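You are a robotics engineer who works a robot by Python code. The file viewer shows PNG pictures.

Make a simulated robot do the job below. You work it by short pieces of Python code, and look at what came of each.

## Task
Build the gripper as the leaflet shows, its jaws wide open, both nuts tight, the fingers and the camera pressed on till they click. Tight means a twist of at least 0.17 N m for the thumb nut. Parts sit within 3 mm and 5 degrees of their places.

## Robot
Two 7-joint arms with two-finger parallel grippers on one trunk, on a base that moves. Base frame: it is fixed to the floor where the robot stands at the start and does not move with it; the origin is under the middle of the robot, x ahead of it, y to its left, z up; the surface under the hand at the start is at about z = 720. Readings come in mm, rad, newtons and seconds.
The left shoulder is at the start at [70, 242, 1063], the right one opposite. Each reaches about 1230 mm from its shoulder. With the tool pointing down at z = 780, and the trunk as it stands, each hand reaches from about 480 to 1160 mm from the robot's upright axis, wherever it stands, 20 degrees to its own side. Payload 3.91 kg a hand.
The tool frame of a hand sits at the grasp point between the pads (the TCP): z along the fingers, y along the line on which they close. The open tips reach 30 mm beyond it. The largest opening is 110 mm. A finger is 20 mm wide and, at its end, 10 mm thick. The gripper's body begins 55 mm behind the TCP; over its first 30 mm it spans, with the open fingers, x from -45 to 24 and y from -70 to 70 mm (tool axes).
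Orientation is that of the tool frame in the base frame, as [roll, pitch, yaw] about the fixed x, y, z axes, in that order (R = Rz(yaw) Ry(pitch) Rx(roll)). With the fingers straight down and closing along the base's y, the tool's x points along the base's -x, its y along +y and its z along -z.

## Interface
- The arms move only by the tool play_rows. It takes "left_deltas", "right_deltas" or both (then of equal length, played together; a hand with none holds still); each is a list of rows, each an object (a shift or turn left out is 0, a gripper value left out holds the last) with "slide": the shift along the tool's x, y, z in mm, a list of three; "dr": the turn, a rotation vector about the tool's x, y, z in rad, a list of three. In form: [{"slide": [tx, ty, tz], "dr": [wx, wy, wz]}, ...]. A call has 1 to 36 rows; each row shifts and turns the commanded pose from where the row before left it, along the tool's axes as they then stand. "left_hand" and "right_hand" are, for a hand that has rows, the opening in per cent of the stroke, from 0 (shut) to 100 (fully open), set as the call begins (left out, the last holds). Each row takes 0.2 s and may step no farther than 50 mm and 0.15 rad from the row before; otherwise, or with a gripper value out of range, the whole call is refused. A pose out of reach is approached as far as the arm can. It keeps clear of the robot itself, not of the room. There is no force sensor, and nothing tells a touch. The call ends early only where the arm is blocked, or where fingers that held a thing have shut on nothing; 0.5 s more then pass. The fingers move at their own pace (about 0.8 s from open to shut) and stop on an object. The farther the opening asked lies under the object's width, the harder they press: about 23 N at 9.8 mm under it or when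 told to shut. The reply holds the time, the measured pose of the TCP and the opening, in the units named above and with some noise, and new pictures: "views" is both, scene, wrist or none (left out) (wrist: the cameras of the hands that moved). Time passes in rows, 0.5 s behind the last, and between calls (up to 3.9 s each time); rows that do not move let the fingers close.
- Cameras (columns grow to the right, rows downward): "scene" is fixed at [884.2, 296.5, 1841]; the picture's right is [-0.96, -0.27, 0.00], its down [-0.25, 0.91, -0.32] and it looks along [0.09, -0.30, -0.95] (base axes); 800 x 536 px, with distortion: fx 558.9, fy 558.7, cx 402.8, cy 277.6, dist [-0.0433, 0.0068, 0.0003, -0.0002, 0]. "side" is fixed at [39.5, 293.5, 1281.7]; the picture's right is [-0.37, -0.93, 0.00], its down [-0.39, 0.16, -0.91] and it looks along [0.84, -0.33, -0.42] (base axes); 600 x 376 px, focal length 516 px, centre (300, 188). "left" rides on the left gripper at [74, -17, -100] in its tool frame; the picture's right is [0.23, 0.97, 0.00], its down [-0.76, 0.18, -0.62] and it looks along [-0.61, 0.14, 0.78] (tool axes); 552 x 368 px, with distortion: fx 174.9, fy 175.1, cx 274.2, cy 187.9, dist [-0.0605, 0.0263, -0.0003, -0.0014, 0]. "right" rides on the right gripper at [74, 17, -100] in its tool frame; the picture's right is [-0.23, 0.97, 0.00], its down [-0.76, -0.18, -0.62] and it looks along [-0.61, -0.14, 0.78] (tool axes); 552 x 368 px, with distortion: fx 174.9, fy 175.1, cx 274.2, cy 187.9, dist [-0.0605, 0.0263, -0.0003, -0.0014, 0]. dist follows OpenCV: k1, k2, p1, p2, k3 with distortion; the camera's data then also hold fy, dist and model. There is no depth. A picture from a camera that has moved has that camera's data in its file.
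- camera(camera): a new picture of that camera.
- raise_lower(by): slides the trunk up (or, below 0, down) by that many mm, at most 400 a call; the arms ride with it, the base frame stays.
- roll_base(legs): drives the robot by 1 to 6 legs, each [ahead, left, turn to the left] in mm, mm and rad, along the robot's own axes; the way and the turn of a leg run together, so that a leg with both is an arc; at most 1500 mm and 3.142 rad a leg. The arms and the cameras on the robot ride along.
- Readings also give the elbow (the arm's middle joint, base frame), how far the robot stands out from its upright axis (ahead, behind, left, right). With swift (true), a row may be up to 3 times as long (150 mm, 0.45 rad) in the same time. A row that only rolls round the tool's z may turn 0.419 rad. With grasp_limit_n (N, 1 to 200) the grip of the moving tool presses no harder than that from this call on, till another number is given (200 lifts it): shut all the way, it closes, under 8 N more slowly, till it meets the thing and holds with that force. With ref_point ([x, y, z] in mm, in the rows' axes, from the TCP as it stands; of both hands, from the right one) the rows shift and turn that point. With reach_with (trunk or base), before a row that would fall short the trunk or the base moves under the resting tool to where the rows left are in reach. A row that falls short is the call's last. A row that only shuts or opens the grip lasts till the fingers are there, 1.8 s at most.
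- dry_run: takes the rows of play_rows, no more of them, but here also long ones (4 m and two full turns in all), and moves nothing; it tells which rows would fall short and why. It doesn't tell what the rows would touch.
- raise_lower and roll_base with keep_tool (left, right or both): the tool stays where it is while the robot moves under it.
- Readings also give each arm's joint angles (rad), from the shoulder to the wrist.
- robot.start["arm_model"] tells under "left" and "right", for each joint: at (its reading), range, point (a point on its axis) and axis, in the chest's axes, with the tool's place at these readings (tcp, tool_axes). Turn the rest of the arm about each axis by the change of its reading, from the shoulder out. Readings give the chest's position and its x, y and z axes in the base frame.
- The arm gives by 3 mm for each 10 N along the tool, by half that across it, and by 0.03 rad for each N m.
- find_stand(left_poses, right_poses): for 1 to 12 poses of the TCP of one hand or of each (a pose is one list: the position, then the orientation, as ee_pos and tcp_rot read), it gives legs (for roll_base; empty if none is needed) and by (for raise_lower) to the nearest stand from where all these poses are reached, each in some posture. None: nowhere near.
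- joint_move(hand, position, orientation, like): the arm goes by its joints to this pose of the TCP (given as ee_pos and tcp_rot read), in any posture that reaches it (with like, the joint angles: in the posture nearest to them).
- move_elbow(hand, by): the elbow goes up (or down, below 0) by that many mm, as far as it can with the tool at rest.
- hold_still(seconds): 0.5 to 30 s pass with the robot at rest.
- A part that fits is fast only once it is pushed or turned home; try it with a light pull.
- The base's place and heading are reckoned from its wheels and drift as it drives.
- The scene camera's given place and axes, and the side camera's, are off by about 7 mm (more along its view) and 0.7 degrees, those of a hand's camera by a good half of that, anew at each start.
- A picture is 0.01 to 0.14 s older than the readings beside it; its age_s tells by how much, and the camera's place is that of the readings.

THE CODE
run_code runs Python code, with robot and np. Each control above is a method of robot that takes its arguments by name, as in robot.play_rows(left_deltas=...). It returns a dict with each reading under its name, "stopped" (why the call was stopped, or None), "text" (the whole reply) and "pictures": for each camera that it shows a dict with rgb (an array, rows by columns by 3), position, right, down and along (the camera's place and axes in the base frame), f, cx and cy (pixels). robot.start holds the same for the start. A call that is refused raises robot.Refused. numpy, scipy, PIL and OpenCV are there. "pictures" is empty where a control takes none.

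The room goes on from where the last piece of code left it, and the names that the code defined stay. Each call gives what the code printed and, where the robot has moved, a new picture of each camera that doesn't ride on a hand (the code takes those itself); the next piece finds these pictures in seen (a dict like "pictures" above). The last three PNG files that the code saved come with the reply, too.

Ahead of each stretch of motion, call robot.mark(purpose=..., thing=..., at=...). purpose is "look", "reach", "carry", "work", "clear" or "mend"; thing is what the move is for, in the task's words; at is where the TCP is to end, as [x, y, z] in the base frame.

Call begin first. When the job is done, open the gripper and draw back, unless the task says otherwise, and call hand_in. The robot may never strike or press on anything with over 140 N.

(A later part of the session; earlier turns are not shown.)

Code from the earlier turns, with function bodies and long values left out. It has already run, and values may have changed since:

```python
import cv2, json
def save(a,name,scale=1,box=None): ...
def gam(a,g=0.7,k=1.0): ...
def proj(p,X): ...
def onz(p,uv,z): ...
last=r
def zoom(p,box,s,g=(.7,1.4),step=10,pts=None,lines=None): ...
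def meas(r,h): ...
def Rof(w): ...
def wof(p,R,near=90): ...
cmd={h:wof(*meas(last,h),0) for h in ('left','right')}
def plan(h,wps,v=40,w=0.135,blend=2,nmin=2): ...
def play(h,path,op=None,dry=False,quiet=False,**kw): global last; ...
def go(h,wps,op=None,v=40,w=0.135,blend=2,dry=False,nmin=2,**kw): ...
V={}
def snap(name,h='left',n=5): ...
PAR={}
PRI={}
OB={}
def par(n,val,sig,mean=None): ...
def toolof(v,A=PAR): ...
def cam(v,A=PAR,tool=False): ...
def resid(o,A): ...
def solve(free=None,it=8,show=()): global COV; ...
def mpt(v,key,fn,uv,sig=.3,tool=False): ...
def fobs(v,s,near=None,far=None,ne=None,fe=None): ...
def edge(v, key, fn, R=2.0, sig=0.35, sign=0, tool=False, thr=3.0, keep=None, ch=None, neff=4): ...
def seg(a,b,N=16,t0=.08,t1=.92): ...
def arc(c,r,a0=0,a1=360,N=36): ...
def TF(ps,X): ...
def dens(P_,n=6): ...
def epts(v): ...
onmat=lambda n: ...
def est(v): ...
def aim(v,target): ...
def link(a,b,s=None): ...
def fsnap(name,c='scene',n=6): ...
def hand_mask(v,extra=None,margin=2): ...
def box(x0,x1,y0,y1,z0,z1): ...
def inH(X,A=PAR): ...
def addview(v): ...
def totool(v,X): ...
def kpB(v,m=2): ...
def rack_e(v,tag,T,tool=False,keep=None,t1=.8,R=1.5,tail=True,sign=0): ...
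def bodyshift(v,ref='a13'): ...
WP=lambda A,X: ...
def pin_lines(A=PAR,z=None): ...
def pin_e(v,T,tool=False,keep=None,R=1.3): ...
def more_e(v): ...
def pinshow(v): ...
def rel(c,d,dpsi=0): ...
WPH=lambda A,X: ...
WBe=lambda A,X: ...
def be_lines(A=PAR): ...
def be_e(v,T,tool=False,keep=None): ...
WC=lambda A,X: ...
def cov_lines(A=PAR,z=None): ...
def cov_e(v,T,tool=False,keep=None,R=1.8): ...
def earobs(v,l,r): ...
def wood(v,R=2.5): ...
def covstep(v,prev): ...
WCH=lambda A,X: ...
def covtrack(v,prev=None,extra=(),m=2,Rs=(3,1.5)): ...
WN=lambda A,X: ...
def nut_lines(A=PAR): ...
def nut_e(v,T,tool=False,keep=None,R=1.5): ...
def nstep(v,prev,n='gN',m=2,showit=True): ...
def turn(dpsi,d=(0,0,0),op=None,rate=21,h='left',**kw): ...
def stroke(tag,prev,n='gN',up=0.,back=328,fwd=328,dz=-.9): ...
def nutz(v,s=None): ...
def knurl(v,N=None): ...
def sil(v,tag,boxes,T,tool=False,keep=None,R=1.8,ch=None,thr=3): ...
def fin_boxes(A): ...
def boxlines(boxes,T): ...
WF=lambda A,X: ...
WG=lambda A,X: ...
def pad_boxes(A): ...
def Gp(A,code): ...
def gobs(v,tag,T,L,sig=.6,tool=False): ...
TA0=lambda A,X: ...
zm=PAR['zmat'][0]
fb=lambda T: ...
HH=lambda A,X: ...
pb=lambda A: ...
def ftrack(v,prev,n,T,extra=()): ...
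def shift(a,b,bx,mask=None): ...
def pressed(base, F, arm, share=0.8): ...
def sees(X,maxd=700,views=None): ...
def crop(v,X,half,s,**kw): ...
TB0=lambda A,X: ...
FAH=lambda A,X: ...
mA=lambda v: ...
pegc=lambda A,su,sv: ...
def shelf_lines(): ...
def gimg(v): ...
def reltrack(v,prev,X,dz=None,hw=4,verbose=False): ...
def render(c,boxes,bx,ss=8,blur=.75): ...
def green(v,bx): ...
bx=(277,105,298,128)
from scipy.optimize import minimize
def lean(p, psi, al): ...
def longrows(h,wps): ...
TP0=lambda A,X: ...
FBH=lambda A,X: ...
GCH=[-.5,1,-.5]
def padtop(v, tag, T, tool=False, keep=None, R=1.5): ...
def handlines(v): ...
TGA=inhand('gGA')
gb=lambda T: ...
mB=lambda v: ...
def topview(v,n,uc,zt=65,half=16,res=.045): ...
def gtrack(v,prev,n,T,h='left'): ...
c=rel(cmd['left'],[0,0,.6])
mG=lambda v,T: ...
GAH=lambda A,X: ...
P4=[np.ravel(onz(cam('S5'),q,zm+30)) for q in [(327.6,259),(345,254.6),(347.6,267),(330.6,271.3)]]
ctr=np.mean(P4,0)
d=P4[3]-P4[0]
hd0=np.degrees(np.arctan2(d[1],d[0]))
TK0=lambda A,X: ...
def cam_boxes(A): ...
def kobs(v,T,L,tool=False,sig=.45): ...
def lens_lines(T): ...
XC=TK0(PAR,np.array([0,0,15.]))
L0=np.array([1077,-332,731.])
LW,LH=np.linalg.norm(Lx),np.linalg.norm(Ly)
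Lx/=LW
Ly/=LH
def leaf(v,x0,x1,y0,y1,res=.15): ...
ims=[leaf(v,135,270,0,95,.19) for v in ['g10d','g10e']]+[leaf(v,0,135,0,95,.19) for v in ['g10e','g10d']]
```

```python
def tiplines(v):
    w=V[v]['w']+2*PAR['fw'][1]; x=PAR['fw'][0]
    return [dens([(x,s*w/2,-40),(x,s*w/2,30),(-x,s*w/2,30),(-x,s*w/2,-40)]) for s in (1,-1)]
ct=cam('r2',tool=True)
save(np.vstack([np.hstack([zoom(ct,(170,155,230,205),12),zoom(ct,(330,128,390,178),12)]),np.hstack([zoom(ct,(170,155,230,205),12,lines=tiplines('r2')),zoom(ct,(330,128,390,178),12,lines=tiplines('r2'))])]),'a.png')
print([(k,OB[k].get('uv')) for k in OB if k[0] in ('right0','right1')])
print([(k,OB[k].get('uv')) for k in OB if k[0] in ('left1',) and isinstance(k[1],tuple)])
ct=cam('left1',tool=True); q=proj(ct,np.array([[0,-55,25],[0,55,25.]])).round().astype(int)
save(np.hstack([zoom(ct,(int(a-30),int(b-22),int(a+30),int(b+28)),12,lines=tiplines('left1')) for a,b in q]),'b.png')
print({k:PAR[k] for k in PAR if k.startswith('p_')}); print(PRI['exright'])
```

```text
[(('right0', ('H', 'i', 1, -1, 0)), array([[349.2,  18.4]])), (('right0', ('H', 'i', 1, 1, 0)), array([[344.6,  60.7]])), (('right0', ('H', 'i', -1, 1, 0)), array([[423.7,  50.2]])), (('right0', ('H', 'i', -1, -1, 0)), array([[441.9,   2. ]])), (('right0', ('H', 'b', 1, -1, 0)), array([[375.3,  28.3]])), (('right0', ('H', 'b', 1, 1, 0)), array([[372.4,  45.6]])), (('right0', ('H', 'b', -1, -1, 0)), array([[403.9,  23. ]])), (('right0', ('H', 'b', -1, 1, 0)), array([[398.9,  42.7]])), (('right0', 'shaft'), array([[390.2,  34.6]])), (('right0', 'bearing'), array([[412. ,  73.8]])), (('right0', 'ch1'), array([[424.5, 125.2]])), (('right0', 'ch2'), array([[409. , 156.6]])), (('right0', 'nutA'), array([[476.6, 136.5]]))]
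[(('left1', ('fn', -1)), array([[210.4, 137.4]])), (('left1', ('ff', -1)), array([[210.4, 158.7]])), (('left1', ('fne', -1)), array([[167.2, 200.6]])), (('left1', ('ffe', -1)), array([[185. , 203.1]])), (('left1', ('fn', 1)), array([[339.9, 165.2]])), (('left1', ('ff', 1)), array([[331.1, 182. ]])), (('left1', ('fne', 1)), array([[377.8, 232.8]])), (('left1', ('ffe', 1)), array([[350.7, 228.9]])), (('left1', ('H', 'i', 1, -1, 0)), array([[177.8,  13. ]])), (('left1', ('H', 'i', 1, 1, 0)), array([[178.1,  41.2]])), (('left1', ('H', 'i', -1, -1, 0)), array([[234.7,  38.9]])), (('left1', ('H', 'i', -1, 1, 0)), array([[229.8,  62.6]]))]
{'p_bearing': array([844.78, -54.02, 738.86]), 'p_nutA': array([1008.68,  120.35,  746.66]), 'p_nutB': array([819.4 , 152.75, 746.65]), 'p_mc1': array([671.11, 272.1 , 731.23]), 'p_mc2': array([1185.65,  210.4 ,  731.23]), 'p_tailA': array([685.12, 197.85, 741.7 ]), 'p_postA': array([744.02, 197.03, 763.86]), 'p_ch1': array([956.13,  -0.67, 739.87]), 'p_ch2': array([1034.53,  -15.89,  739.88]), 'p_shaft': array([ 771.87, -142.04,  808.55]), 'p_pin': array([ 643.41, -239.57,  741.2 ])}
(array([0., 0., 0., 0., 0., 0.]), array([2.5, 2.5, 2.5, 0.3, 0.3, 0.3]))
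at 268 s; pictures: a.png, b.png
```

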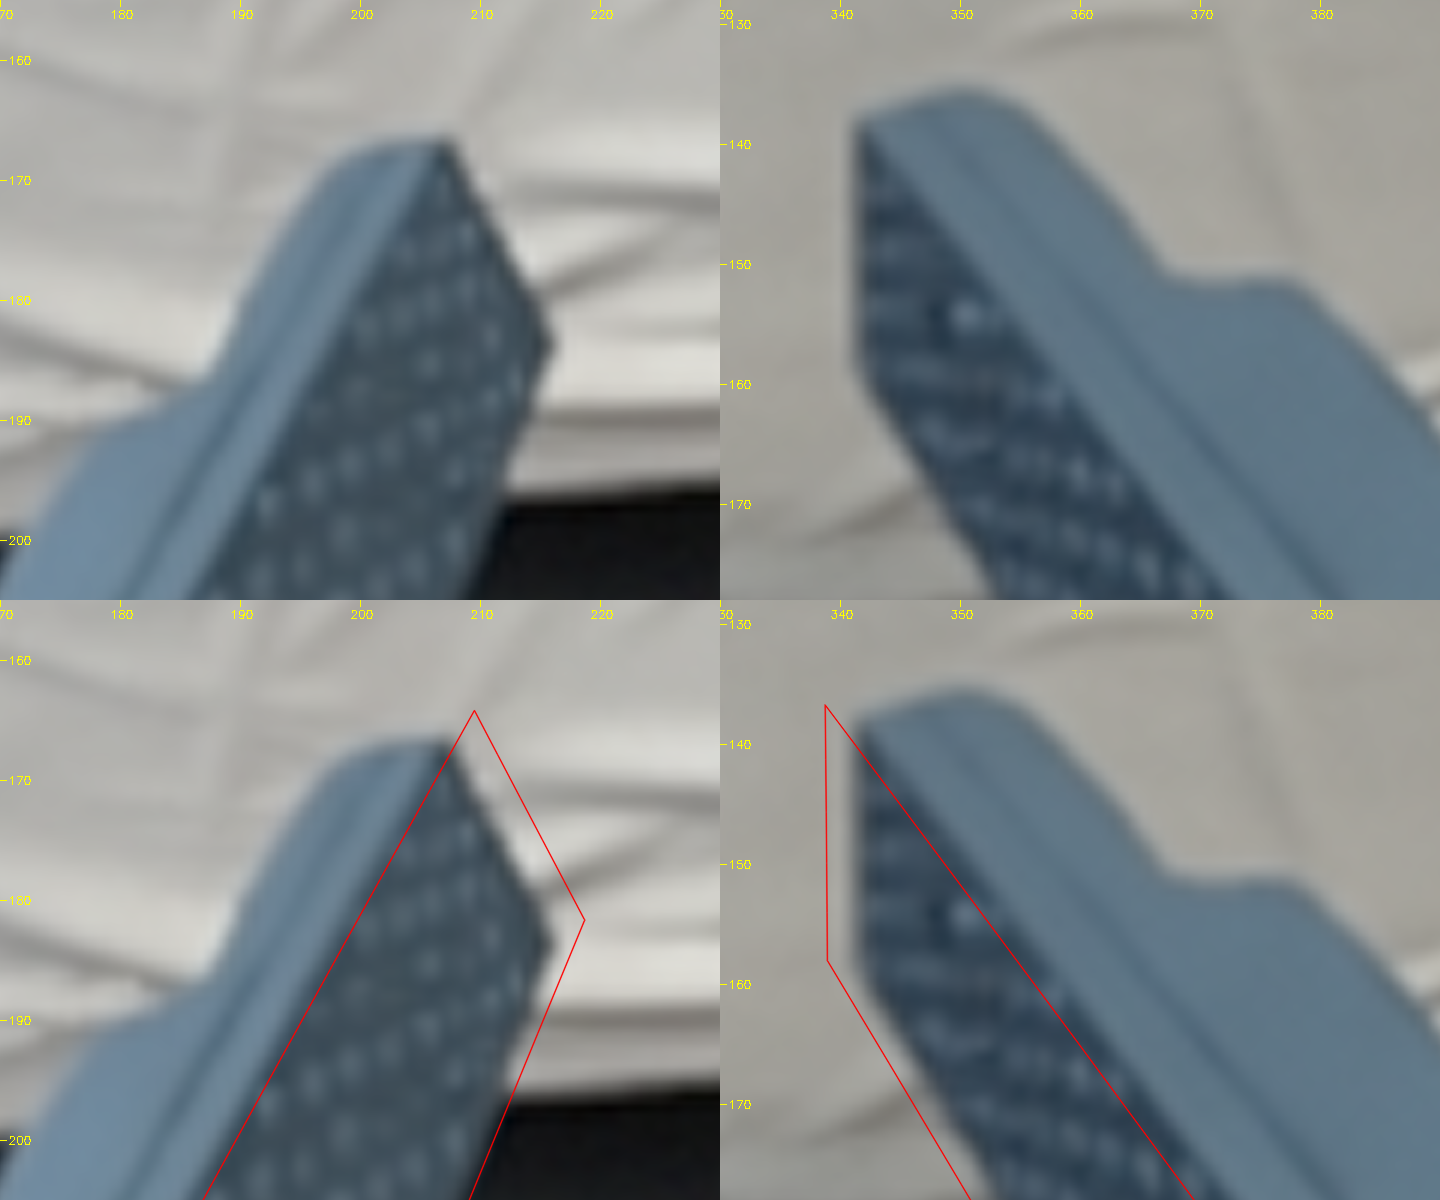

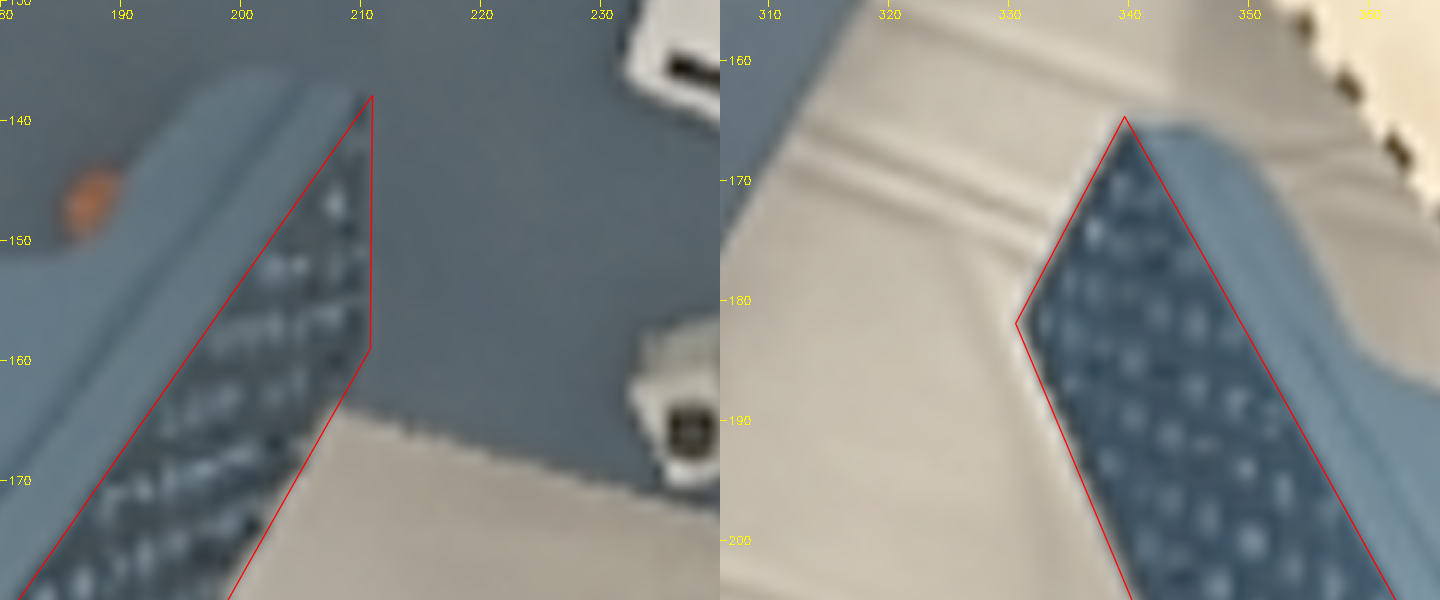

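```python
fobs('r2',-1,(207.6,166.0),(216.4,183.9),(185.7,204.6),(208.6,204.6))
fobs('r2',1,(341.0,137.8),(341.1,159.0),(372.4,177.8),(353.3,177.8))
solve(free=['exright','v_right0','v_r2','v_right1'],show=['exright'])
print([(k[1],(resid(o,PAR)*o['sig']).round(1)) for k,o in OB.items() if k[0]=='r2'])
LQ=np.array([[1077,-332,731],[1056,-480,995],[635,-432,995],[654,-283,731],[1077,-332,731.]])
save(np.hstack([zoom(cam('r2'),(270,50,370,145),9,lines=[dens(LQ)]),zoom(cam('r2'),(450,50,500,145),9,lines=boxlines(cam_boxes,TK0))]),'a.png')
save(np.hstack([crop('S5',LQ[1],20,12,lines=[dens(LQ)]),crop('S5',LQ[2],20,12,lines=[dens(LQ)]),crop('right0',LQ[1],20,12,lines=[dens(LQ)])]),'b.png')
save(zoom(cam('D2'),(0,0,600,376),2,step=50,lines=[dens(LQ)]),'c.png')
```

```text
exright [-2.08 -0.99  2.35 -0.46  0.09 -0.04] +- [0.33 0.39 0.49 0.12 0.17 0.15]
[(('fn', -1), array([-0.1, -0.1])), (('ff', -1), array([ 0.7, -0.1])), (('fne', -1), array([-0.3])), (('ffe', -1), array([0.])), (('fn', 1), array([-0.1, -0.5])), (('ff', 1), array([-0.2,  0.2])), (('fne', 1), array([-0.2])), (('ffe', 1), array([0.7]))]
at 268 s; pictures: a.png, b.png, c.png
```

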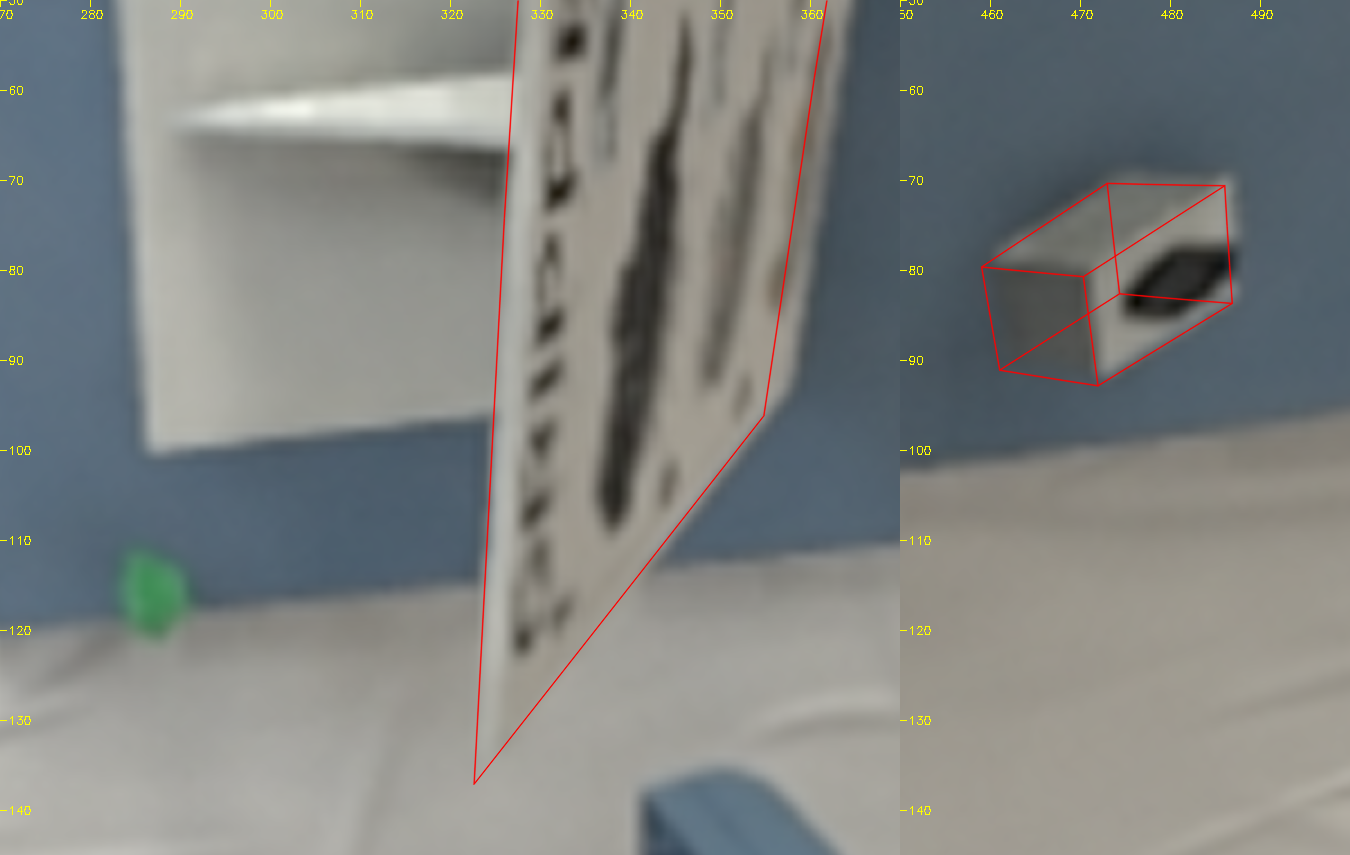

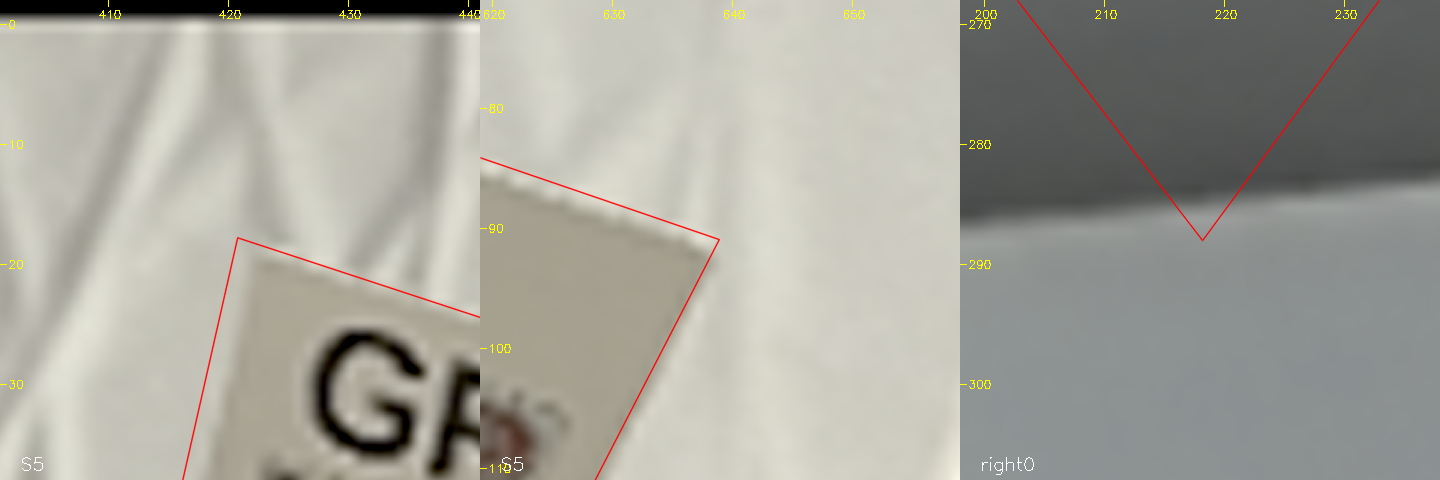

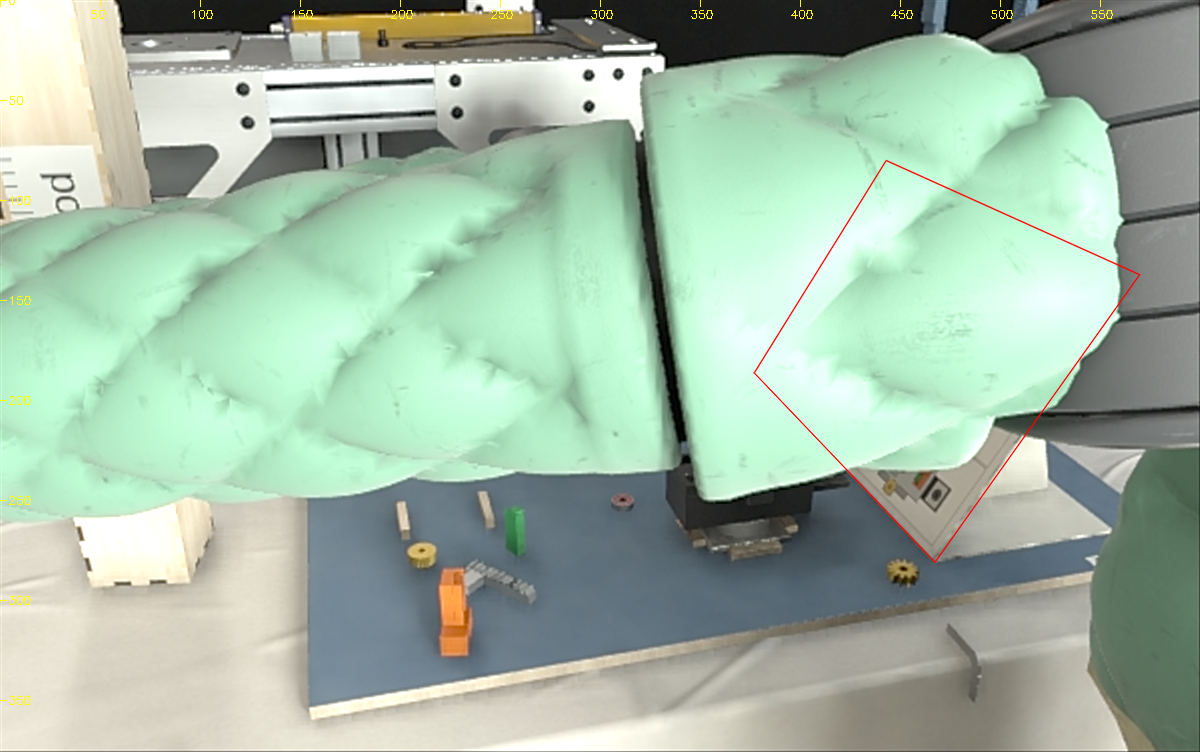

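```python
kobs('r2',TK0,[(0,(460.3,78.8)),(0,(473.8,69.6)),(1,(487.4,69.6)),(1,(472.6,92.2)),(1,(471.5,80))],sig=.6)
solve(free=['exright','v_right0','v_r2','v_right1'],show=['exright'])
G=green('r2',bx); c=cam('r2')
def f(p):
    m=render(c,[TF(np.array([p[0],p[1],zm,p[2]]),b) for b in pad_boxes(PAR)],bx,blur=1.2); k=(m*G).sum()/(m*m).sum(); return ((k*m-G)**2).mean()
x0=np.array([1079,-526,143.]); r=minimize(f,x0,method='Nelder-Mead',options={'initial_simplex':x0+np.vstack([np.zeros(3),np.diag([2,2,8])])}); print(r.x,r.fun)
par('padB0',r.x,[6,6,30]); TQ0=lambda A,X:TF(onmat('padB0')(A),X)
a_,b_=np.meshgrid(np.linspace(0,1,86),np.linspace(0,1,62)); LEAF=LQ[0]+a_.reshape(-1,1)*(LQ[3]-LQ[0])+b_.reshape(-1,1)*(LQ[1]-LQ[0])
g0=np.ravel(onz(cam('r2'),(289,63.5),735)); g1=LQ[0]+.75*(LQ[1]-LQ[0])+(LQ[3]-LQ[0])*.25; print('gusset',g0,g1)
LEAF=np.vstack([LEAF,seg(g0,g1,40,0,1)])
def clear(w,h='right',elbow=None,pts=None,op=24,extra=None):
    pts=LEAF if pts is None else pts; X=(pts-w[:3])@Rof(w); s=1 if h=='right' else -1
    bd=lambda lo,hi:np.linalg.norm(np.maximum(0,np.maximum(np.array(lo)-X,X-np.array(hi))),axis=1).min()
    def cap(a,b,r,X=X): a,b=np.array(a,float),np.array(b,float); t=np.clip((X-a)@(b-a)/((b-a)@(b-a)+1e-9),0,1); return np.linalg.norm(X-a-t[:,None]*(b-a),axis=1).min()-r
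    d=[bd([-10,-op/2-16,-55],[10,op/2+16,30]),bd([-45,-70,-100],[28,70,-55]),bd([-55,-45,-135],[40,45,-85]),cap([30,7*s,-135],[84,19*s,-113],32),cap([0,0,-150],[0,0,-190],52)]
    if elbow is not None: d.append(cap(w[:3]-190*Rof(w)[:,2],elbow,52,pts))
    if extra is not None: d.append(bd(*extra))
    return np.round(d)
def padgrip(ps,al=-12,eng=6.3,xo=-3,up=0):
    psi=ps[2]-270; w=lean([0,0,0],psi,al); R=Rof(w)
    tip=TF(np.array([ps[0],ps[1],zm,ps[2]]),np.array([-4.26,0,45.72-eng+up])); w[:3]=tip-R@np.array([xo,0,30]); return w
wg=padgrip(PAR['padB0']); print(wg,clear(wg,elbow=[680,-790,1130]))
wh=padgrip(PAR['padB0'],up=60); wh[:2]+=[5,-25]
w1=lean([1050,-640,1040],-55,-3); w1[4:6]=wg[4:6]*.5
PR=plan('right',[w1,wh],v=[30,30])
for w in PR: print(w.round(),clear(w,elbow=[660,-820,1140],op=24))
play('right',PR,dry=True)
```

```text
exright [-2.   -0.79  2.54 -0.4   0.01  0.02] +- [0.31 0.28 0.44 0.08 0.14 0.12]
[1080.   -524.9   142.94] 1.2251735025367472
gusset [ 965.59 -498.13  735.  ] [ 955.5  -430.75  929.  ]
[1081.41 -530.1   800.62 -127.06    9.58   -7.23] [97. 50. 39. 46. 30. 30.]
[1009. -550. 1154.   -2.    0.    0.] [137. 214. 245. 247. 266. 281.]
[1014. -559. 1142.   -7.    1.   -0.] [130. 203. 236. 236. 257. 278.]
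[1019. -572. 1126.  -15.    1.   -1.] [121. 189. 222. 221. 246. 274.]
[1025. -585. 1110.  -22.    2.   -1.] [115. 176. 209. 207. 236. 269.]
[1031. -597. 1094.  -30.    3.   -2.] [113. 165. 198. 193. 227. 263.]
[1036. -610. 1078.  -37.    3.   -2.] [115. 155. 188. 181. 220. 256.]
[1042. -622. 1062.  -45.    4.   -3.] [120. 150. 180. 169. 214. 249.]
[1048. -633. 1046.  -52.    5.   -3.] [128. 148. 173. 158. 208. 242.]
[1052. -634. 1029.  -60.    5.   -4.] [130. 144. 162. 142. 196. 229.]
[1056. -626. 1010.  -67.    6.   -4.] [126. 134. 147. 122. 178. 210.]
[1060. -617.  991.  -75.    6.   -5.] [123. 124. 133. 102. 159. 191.]
[1064. -608.  973.  -82.    7.   -5.] [120. 112. 118.  83. 140. 172.]
[1067. -599.  954.  -90.    7.   -5.] [114. 100. 102.  66. 123. 153.]
[1071. -590.  935.  -97.    8.   -6.] [105.  87.  84.  54. 105. 134.]
[1075. -582.  917. -105.    8.   -6.] [ 96.  73.  67.  46.  89. 116.]
[1079. -573.  898. -112.    9.   -6.] [92. 59. 54. 45. 74. 99.]
[1083. -564.  879. -120.    9.   -7.] [91. 47. 45. 48. 60. 82.]
[1085. -557.  866. -125.    9.   -7.] [90. 42. 39. 50. 52. 70.]
[1086. -555.  861. -127.   10.   -7.] [90. 41. 38. 51. 49. 67.]
19 every row is in reach
at 268 s; pictures: scene, side
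```

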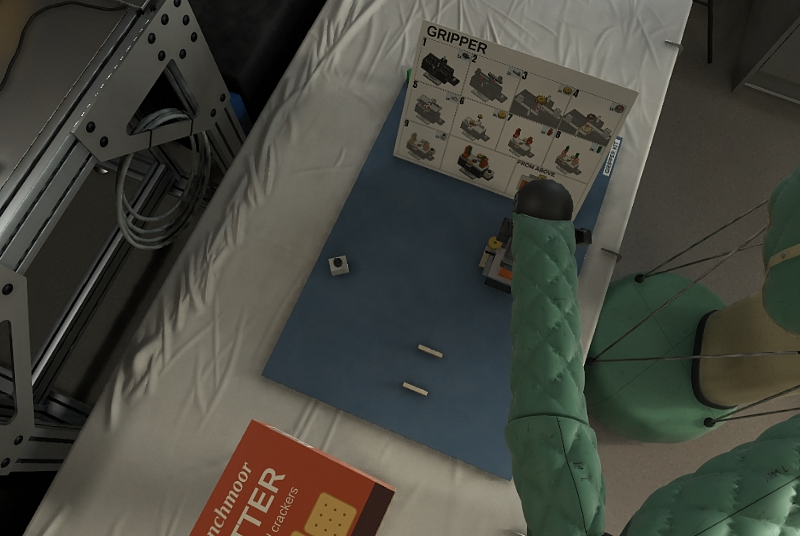

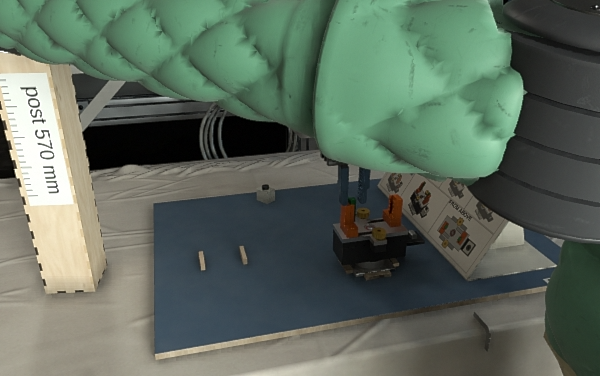

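```python
k0=PAR['cam0']; tgt=np.array([k0[0],k0[1],zm+37.8+30+12,k0[2],0,0]); c=aim('i1',tgt); print(c)
c0=cmd['left'].copy(); w1=rel(c0,[0,0,32]); w2=c0*.7+c*.3; w2[2]=w1[2]; w3=c.copy(); w3[2]+=18
P=plan('left',[w1,w2,w3,c],v=[14,36,36,12]); print(np.c_[inH(P[:,:3]),P[:,3]].round()[:8]); t=play('left',P,dry=True); assert 'every row' in t
robot.mark(purpose='reach',thing='camera',at=[float(x) for x in tgt[:3]])
play('left',P,48)
snap('k1'); addview('k1'); PAR['v_k1'][:3]=toolof('i1')[0]+V['k1']['cmd'][:3]-V['i1']['cmd'][:3]-V['k1']['t0']; link('i1','k1',.8)
def lensmask(v,T,tool=False): X=np.vstack(lens_lines(T)); return [X if tool else totool(v,X)]
for R_ in (3,2,1.5):
    sil('k1','cam',cam_boxes,TK0,keep=hand_mask('k1',lensmask('k1',TK0)),R=R_); solve(free=['v_k1','cam0','kd'],it=4)
print(est('k1'),est('k1')-cmd['left'],PAR['cam0'],PAR['kd'],COV)
save(np.hstack([zoom(cam('k1'),(240,110,320,180),9,lines=boxlines(cam_boxes,TK0)+lens_lines(TK0),pts=epts('k1')),zoom(cam('k1'),(240,110,320,180),9)]),'a.png')
fsnap('S6','scene'); fsnap('D24','side')
save(np.hstack([zoom(cam('S6'),(475,200,550,300),9,g=(.6,2)),zoom(cam('D24'),(325,180,410,280),9,g=(.6,2))]),'b.png')
```

```text
[1104.55  -41.18  812.48  119.87   -0.14   -0.06]
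[[-39.  -1. 101.  -7.]
 [-39.  -1. 111.  -7.]
 [-39.   1. 123.  -6.]
 [-43.  12. 129.  -2.]
 [-48.  30. 130.   5.]
 [-54.  48. 130.  13.]
 [-60.  67. 130.  20.]
 [-66.  86. 129.  28.]]
23 every row is in reach
t 272.8 left meas [1105.1   -43.1   809.8   119.27    0.14   -0.02] err [ 0.55 -1.92 -2.68 -0.61  0.29  0.04] w 47.9 stop None
   q [1.573, 0.527, -1.937, 1.325, -1.487, 1.21, -0.279] elbow [734.4, 261.7, 1178.9] chest [194.0, -228.8, 1192.0]
[1105.95  -42.92  810.52  119.29    0.15   -0.03] [ 1.4  -1.75 -1.96 -0.59  0.29  0.03] [1105.24  -42.83  119.92] [13.52 17.78 30.7 ] {'kd': array([0.12, 0.1 , 0.25]), 'cam0': array([0.17, 0.19, 0.37]), 'v_k1': array([0.28, 0.27, 0.51, 0.08, 0.08, 0.08])}
at 273 s; pictures: scene, side, a.png, b.png
```

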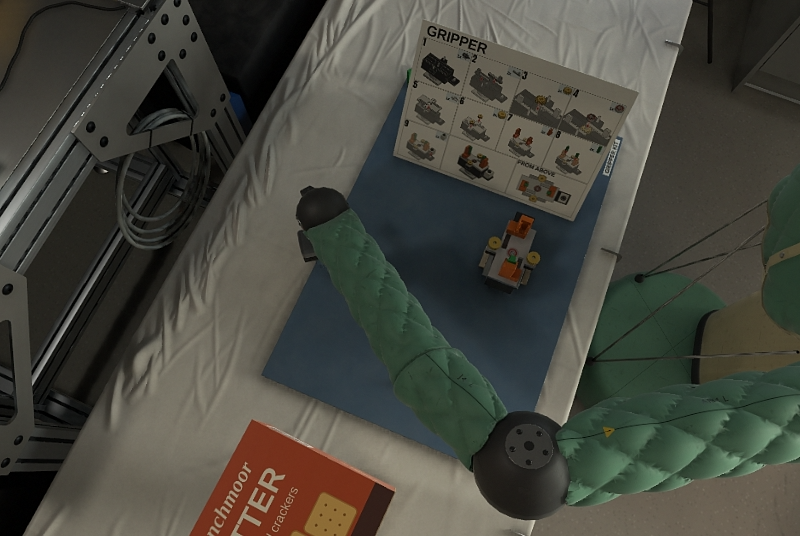

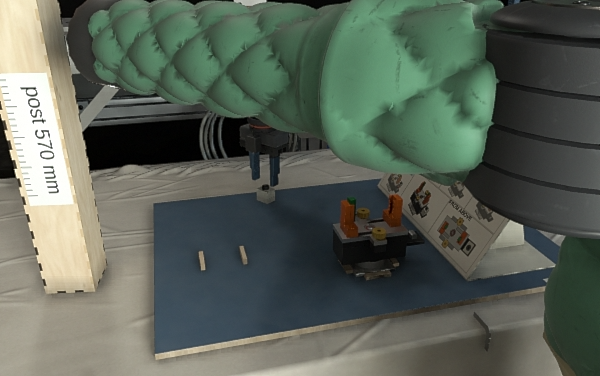

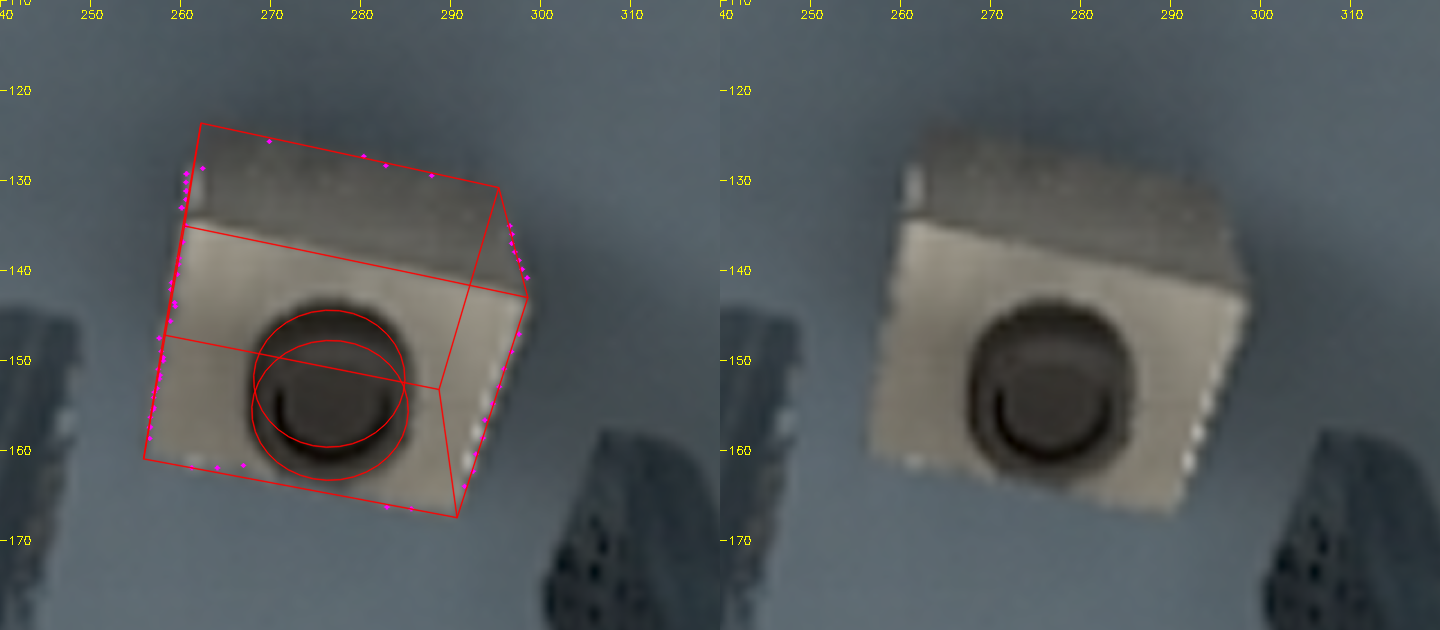

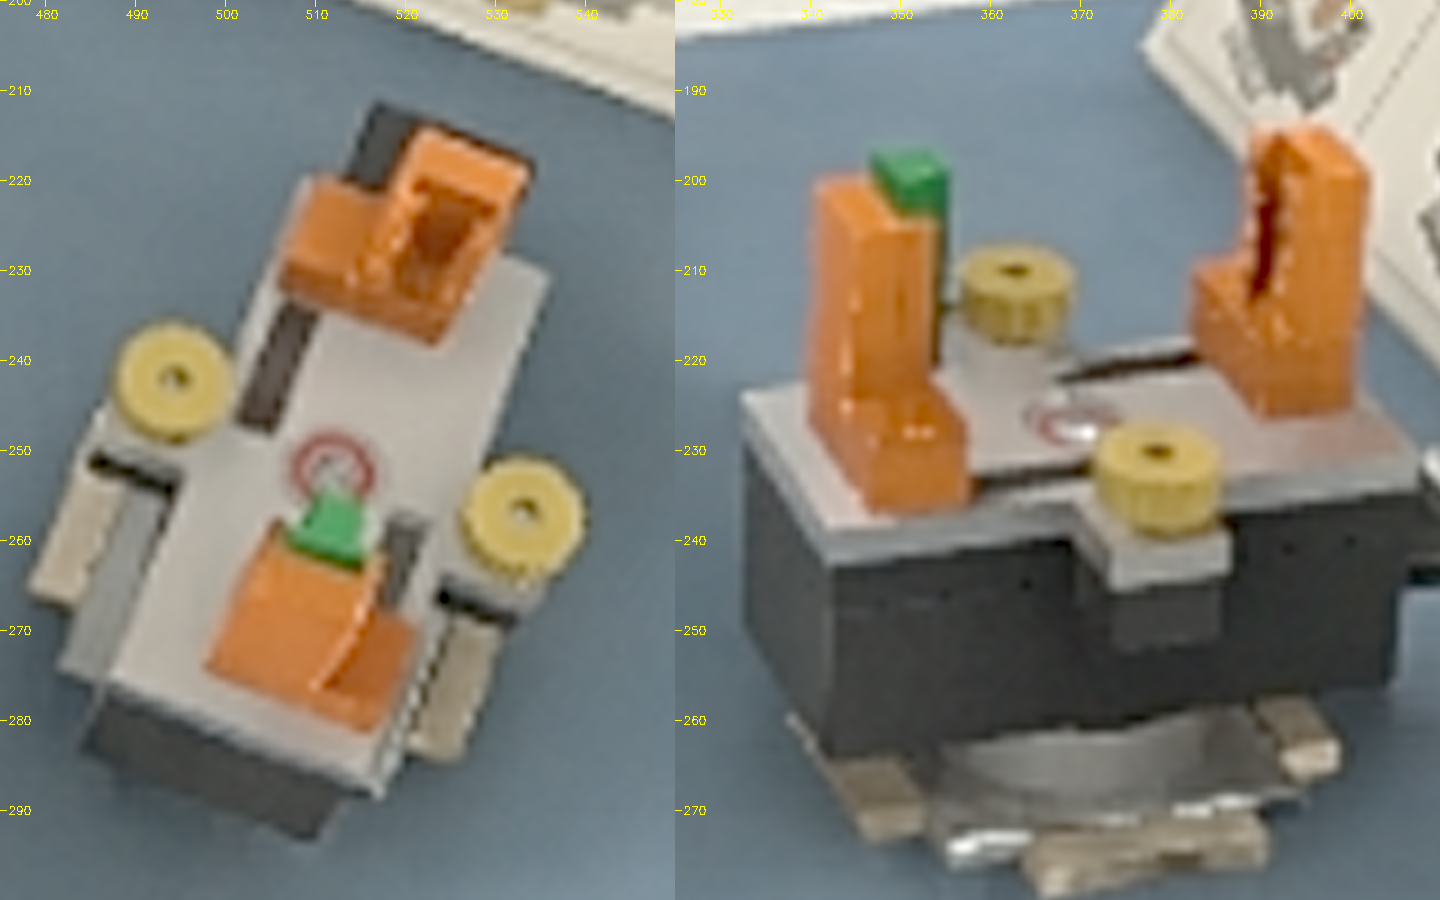

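```python
print(wof(*meas(last,'right'),0),cmd['right'])
robot.mark(purpose='reach',thing='second pad',at=[float(x) for x in wg[:3]])
play('right',PR,24)
snap('r3','right'); addview('r3')
print(clear(wof(*meas(last,'right'),-127),elbow=last['right_elbow']),last['left_ee_pos'])
save(zoom(cam('r3'),(0,0,552,300),3,step=20,lines=[dens(LQ[[3,0,1]])]),'a.png')
XQ=TQ0(PAR,np.array([-4,0,23.])); save(np.hstack([crop('r3',XQ,25,14,lines=boxlines(pad_boxes,TQ0)),crop('r3',XQ,25,14)]),'b.png')
ct=cam('r3',tool=True); save(np.hstack([zoom(ct,(235,135,315,230),9),zoom(ct,(235,135,315,230),9,lines=tiplines('r3'))]),'c.png')
```

```text
[1008.6  -548.8  1158.4     0.32   -0.03    0.11] [1008.   -546.9  1158.      0.32   -0.04    0.23]
t 277.6 right meas [1085.   -556.    861.3  -127.12    9.53   -7.25] err [-1.41 -0.9   0.68 -0.06 -0.05 -0.02] w 24.1 stop None
   q [1.178, 0.829, -1.223, 1.485, -1.78, 1.391, -0.314] elbow [619.5, -843.9, 1052.5] chest [194.1, -228.9, 1192.5]
[91. 42. 38. 51. 50. 67.] [1105.2, -43.1, 810.0]
at 278 s; pictures: scene, side, a.png, b.png, c.png
```

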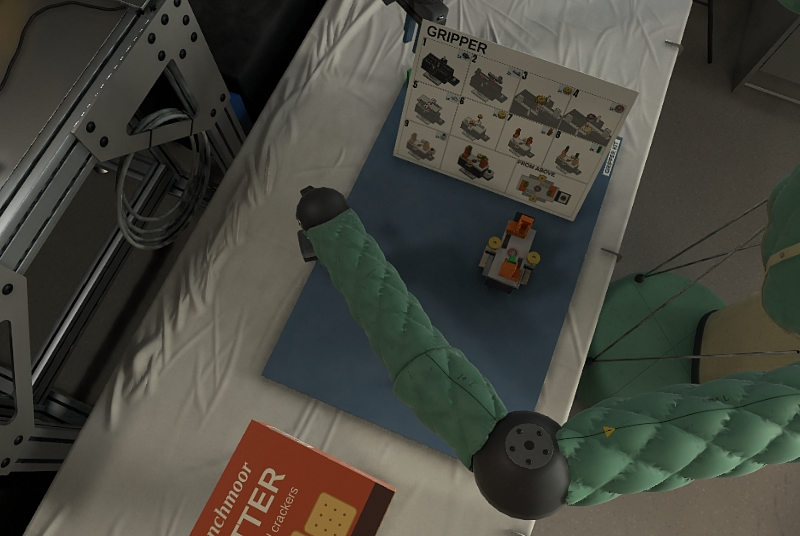

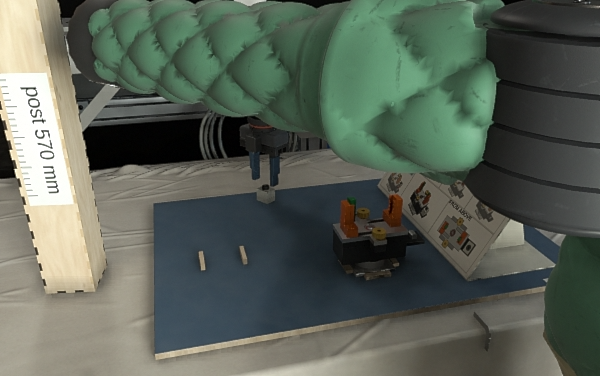

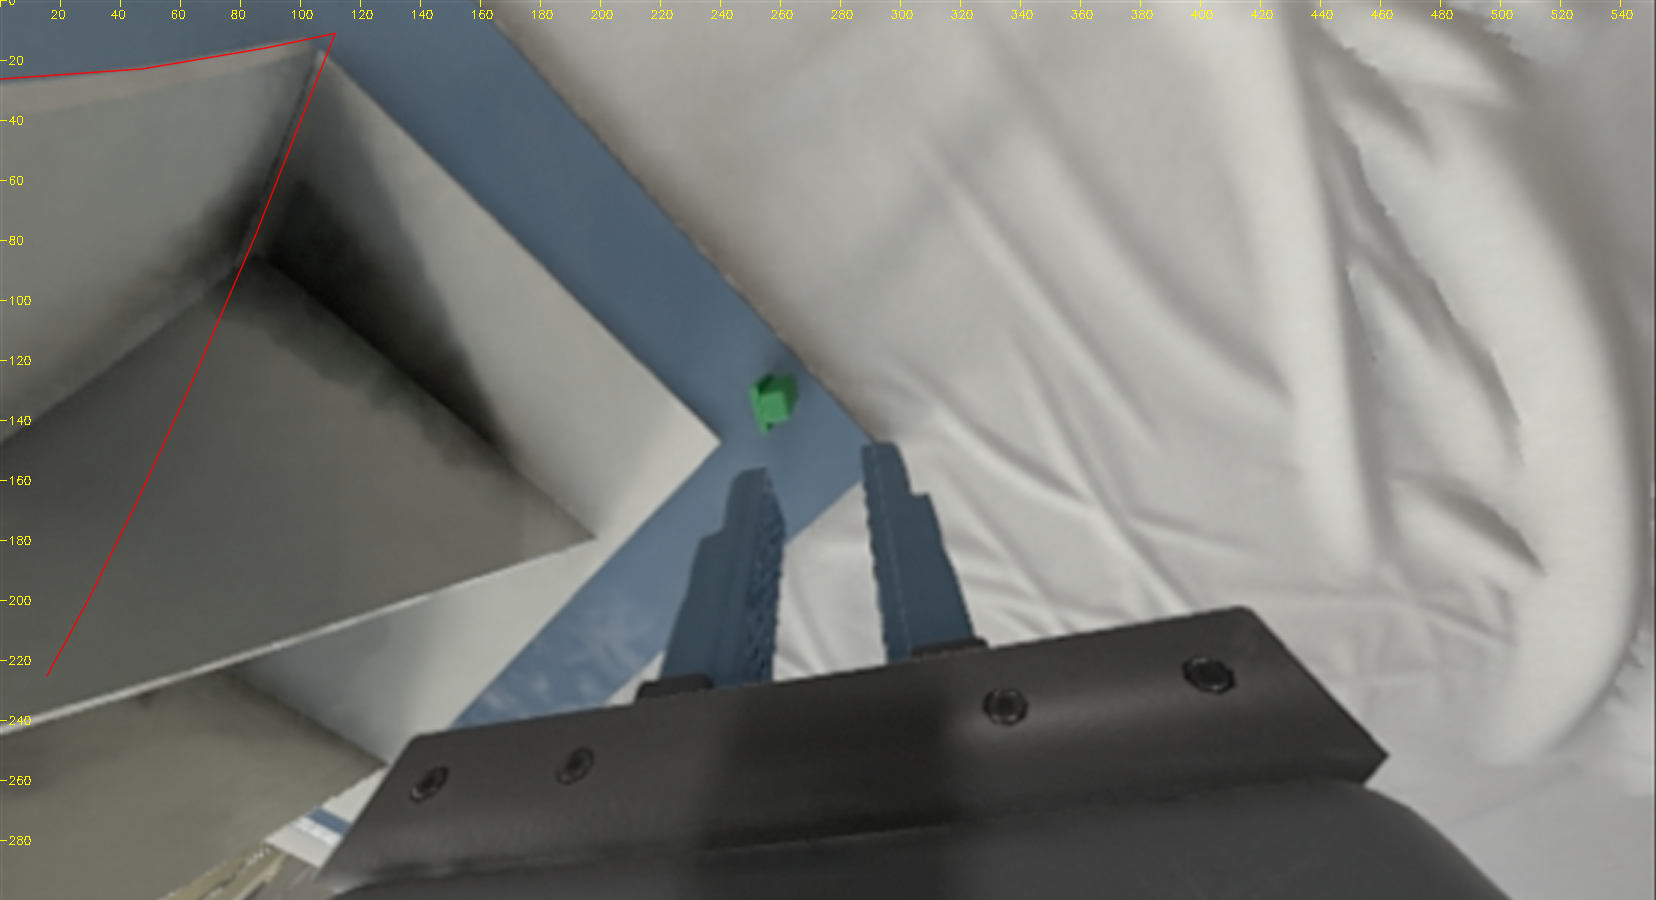

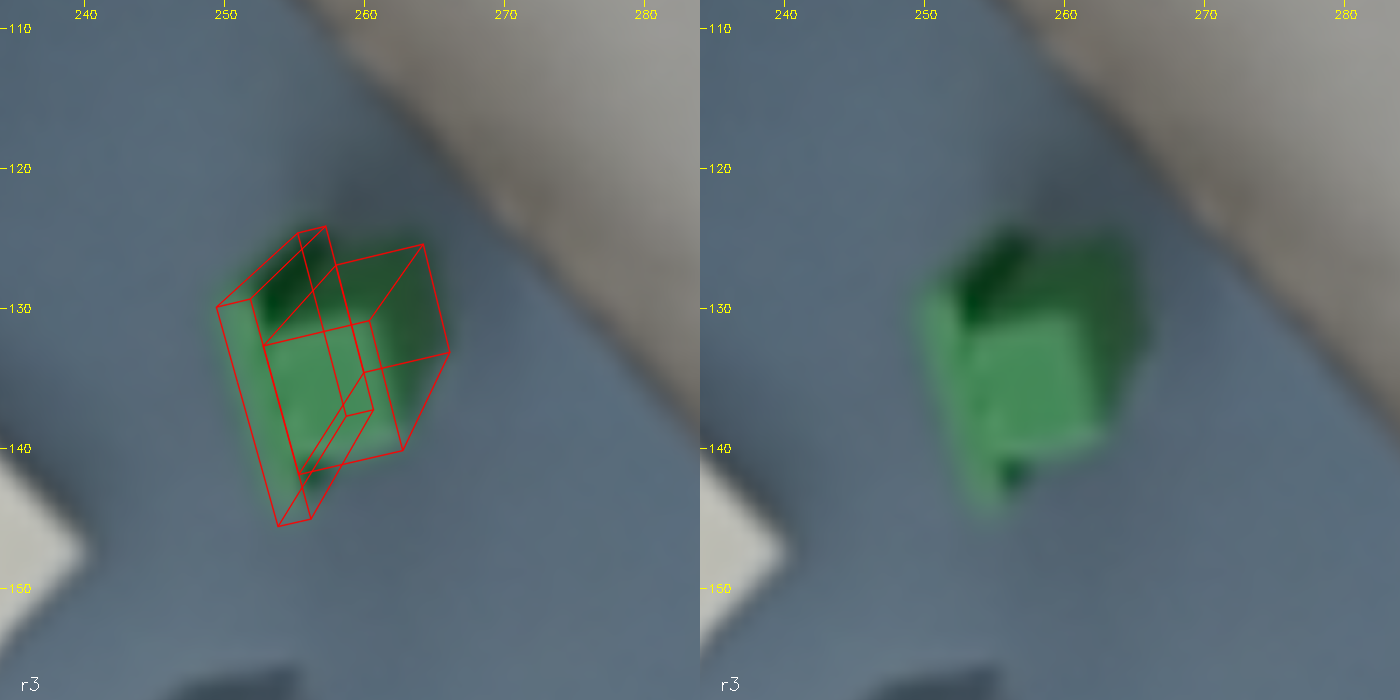

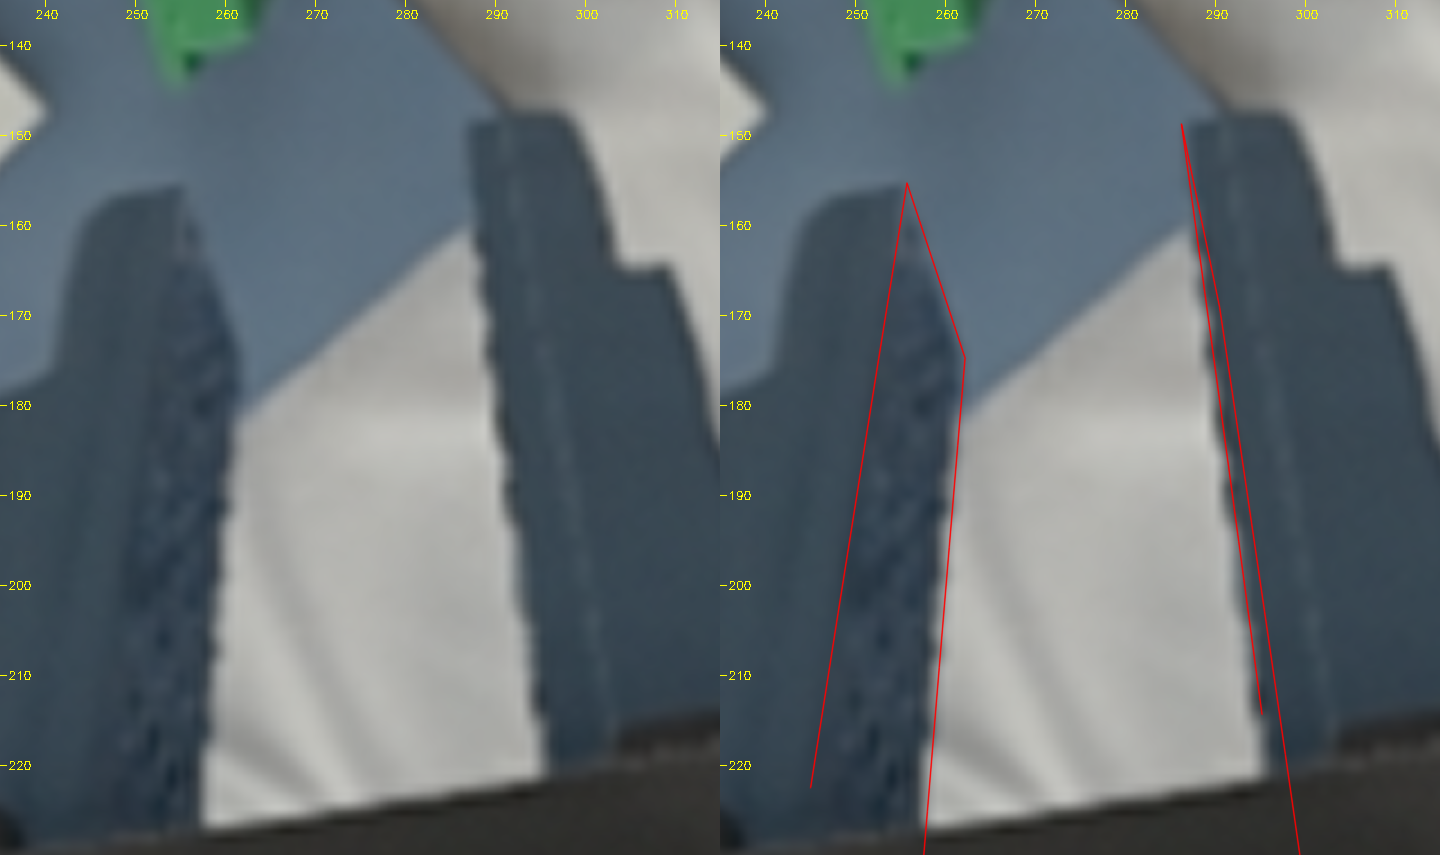

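```python
fobs('r3',-1,(255.3,155.6),(261.9,174.5),None,(257.4,225)); fobs('r3',1,(286.9,148.7),None,(295.3,215),None)
def padtop_e(v,tag,T,tool=False,keep=None,R=1.5):
    def poly(A): t,fy,xr,ry,h=A['gd']; return np.array([(t,-fy),(t,fy),(-t,fy),(-t,ry),(xr,ry),(xr,-ry),(-t,-ry),(-t,-fy),(t,-fy)]),h
    for i in (0,3,4,5):
        edge(v,(tag,'top',i),lambda A,i=i:(lambda P,h:T(A,seg(np.r_[P[i],h],np.r_[P[i+1],h],8,.25,.8)))(*poly(A)),R=R,tool=tool,keep=keep,ch=[-.3,1,-.3],neff=3,sig=.35,thr=2)
for R_ in (2,1.5,1.2):
    padtop_e('r3','padB',TQ0,R=R_); sil('r3','padB',pad_boxes,TQ0,R=R_,ch=GCH); solve(free=['padB0','v_r3','exright','v_right0','v_r2'],it=4)
print(PAR['padB0'],PAR['exright'],est('r3')-cmd['right'],COV)
save(np.hstack([crop('r3',XQ,25,14,lines=boxlines(pad_boxes,TQ0),pts=epts('r3')),crop('S6',XQ,25,14,lines=boxlines(pad_boxes,TQ0))]),'a.png')
tgt=padgrip(PAR['padB0'],up=15); c=aim('r3',tgt); print(c,clear(c,elbow=[620,-840,1020]))
w=c.copy(); w[2]+=14
go('right',[w,c],v=[14,8])
snap('r4','right'); addview('r4'); link('r3','r4',.6); PAR['v_r4'][:3]=toolof('r3')[0]+V['r4']['cmd'][:3]-V['r3']['cmd'][:3]-V['r4']['t0']
for R_ in (2.5,1.5,1.2):
    hm=hand_mask('r4',margin=1); padtop_e('r4','padB',TQ0,R=R_,keep=hm); sil('r4','padB',pad_boxes,TQ0,R=R_,ch=GCH,keep=hm); solve(free=['padB0','v_r3','v_r4'],it=4)
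print(PAR['padB0'],est('r4')-padgrip(PAR['padB0'],up=15),est('r4')-cmd['right'],COV)
save(np.hstack([crop('r4',XQ,32,11,lines=boxlines(pad_boxes,TQ0),pts=epts('r4')),crop('r4',XQ,32,11)]),'b.png')
fsnap('S7','scene'); save(np.hstack([crop('S7',XQ+[0,0,40],32,11,g=(.6,2)),crop('S7',XQ+[0,0,40],32,11,g=(.6,2),lines=boxlines(pad_boxes,TQ0)+handlines('r4'))]),'c.png')
```

```text
[1080.66 -524.24  141.02] [-1.98 -0.78  2.79 -0.4  -0.03 -0.01] [-1.72 -0.23 -0.16 -0.14 -0.12 -0.03] {'exright': array([0.29, 0.22, 0.41, 0.08, 0.14, 0.11]), 'v_right0': array([0.65, 0.61, 0.54, 0.06, 0.06, 0.13]), 'v_r2': array([0.82, 0.84, 0.84, 0.07, 0.08, 0.08]), 'padB0': array([0.96, 0.93, 1.9 ]), 'v_r3': array([0.89, 0.89, 0.86, 0.08, 0.08, 0.08])}
[1083.62 -529.26  815.78 -128.84    9.45   -7.52] [89. 40. 30. 42. 26. 29.]
t 279.3 right meas [1082.7  -528.9   816.3  -128.7     9.54   -7.53] err [-0.92  0.36  0.52  0.13  0.09 -0.01] w 24.1 stop None
   q [1.136, 0.794, -1.241, 1.477, -1.822, 1.34, -0.262] elbow [626.5, -827.1, 1033.6] chest [194.1, -228.8, 1192.5]
[1080.41 -523.96  142.22] [ 0.79  0.18  0.27 -0.99  0.03 -0.14] [-1.09  0.27  0.11  0.06  0.07  0.02] {'padB0': array([0.66, 0.65, 1.08]), 'v_r3': array([0.64, 0.64, 0.65, 0.08, 0.08, 0.08]), 'v_r4': array([0.64, 0.64, 0.62, 0.08, 0.08, 0.08])}
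at 279 s; pictures: scene, side, a.png, b.png, c.png
```

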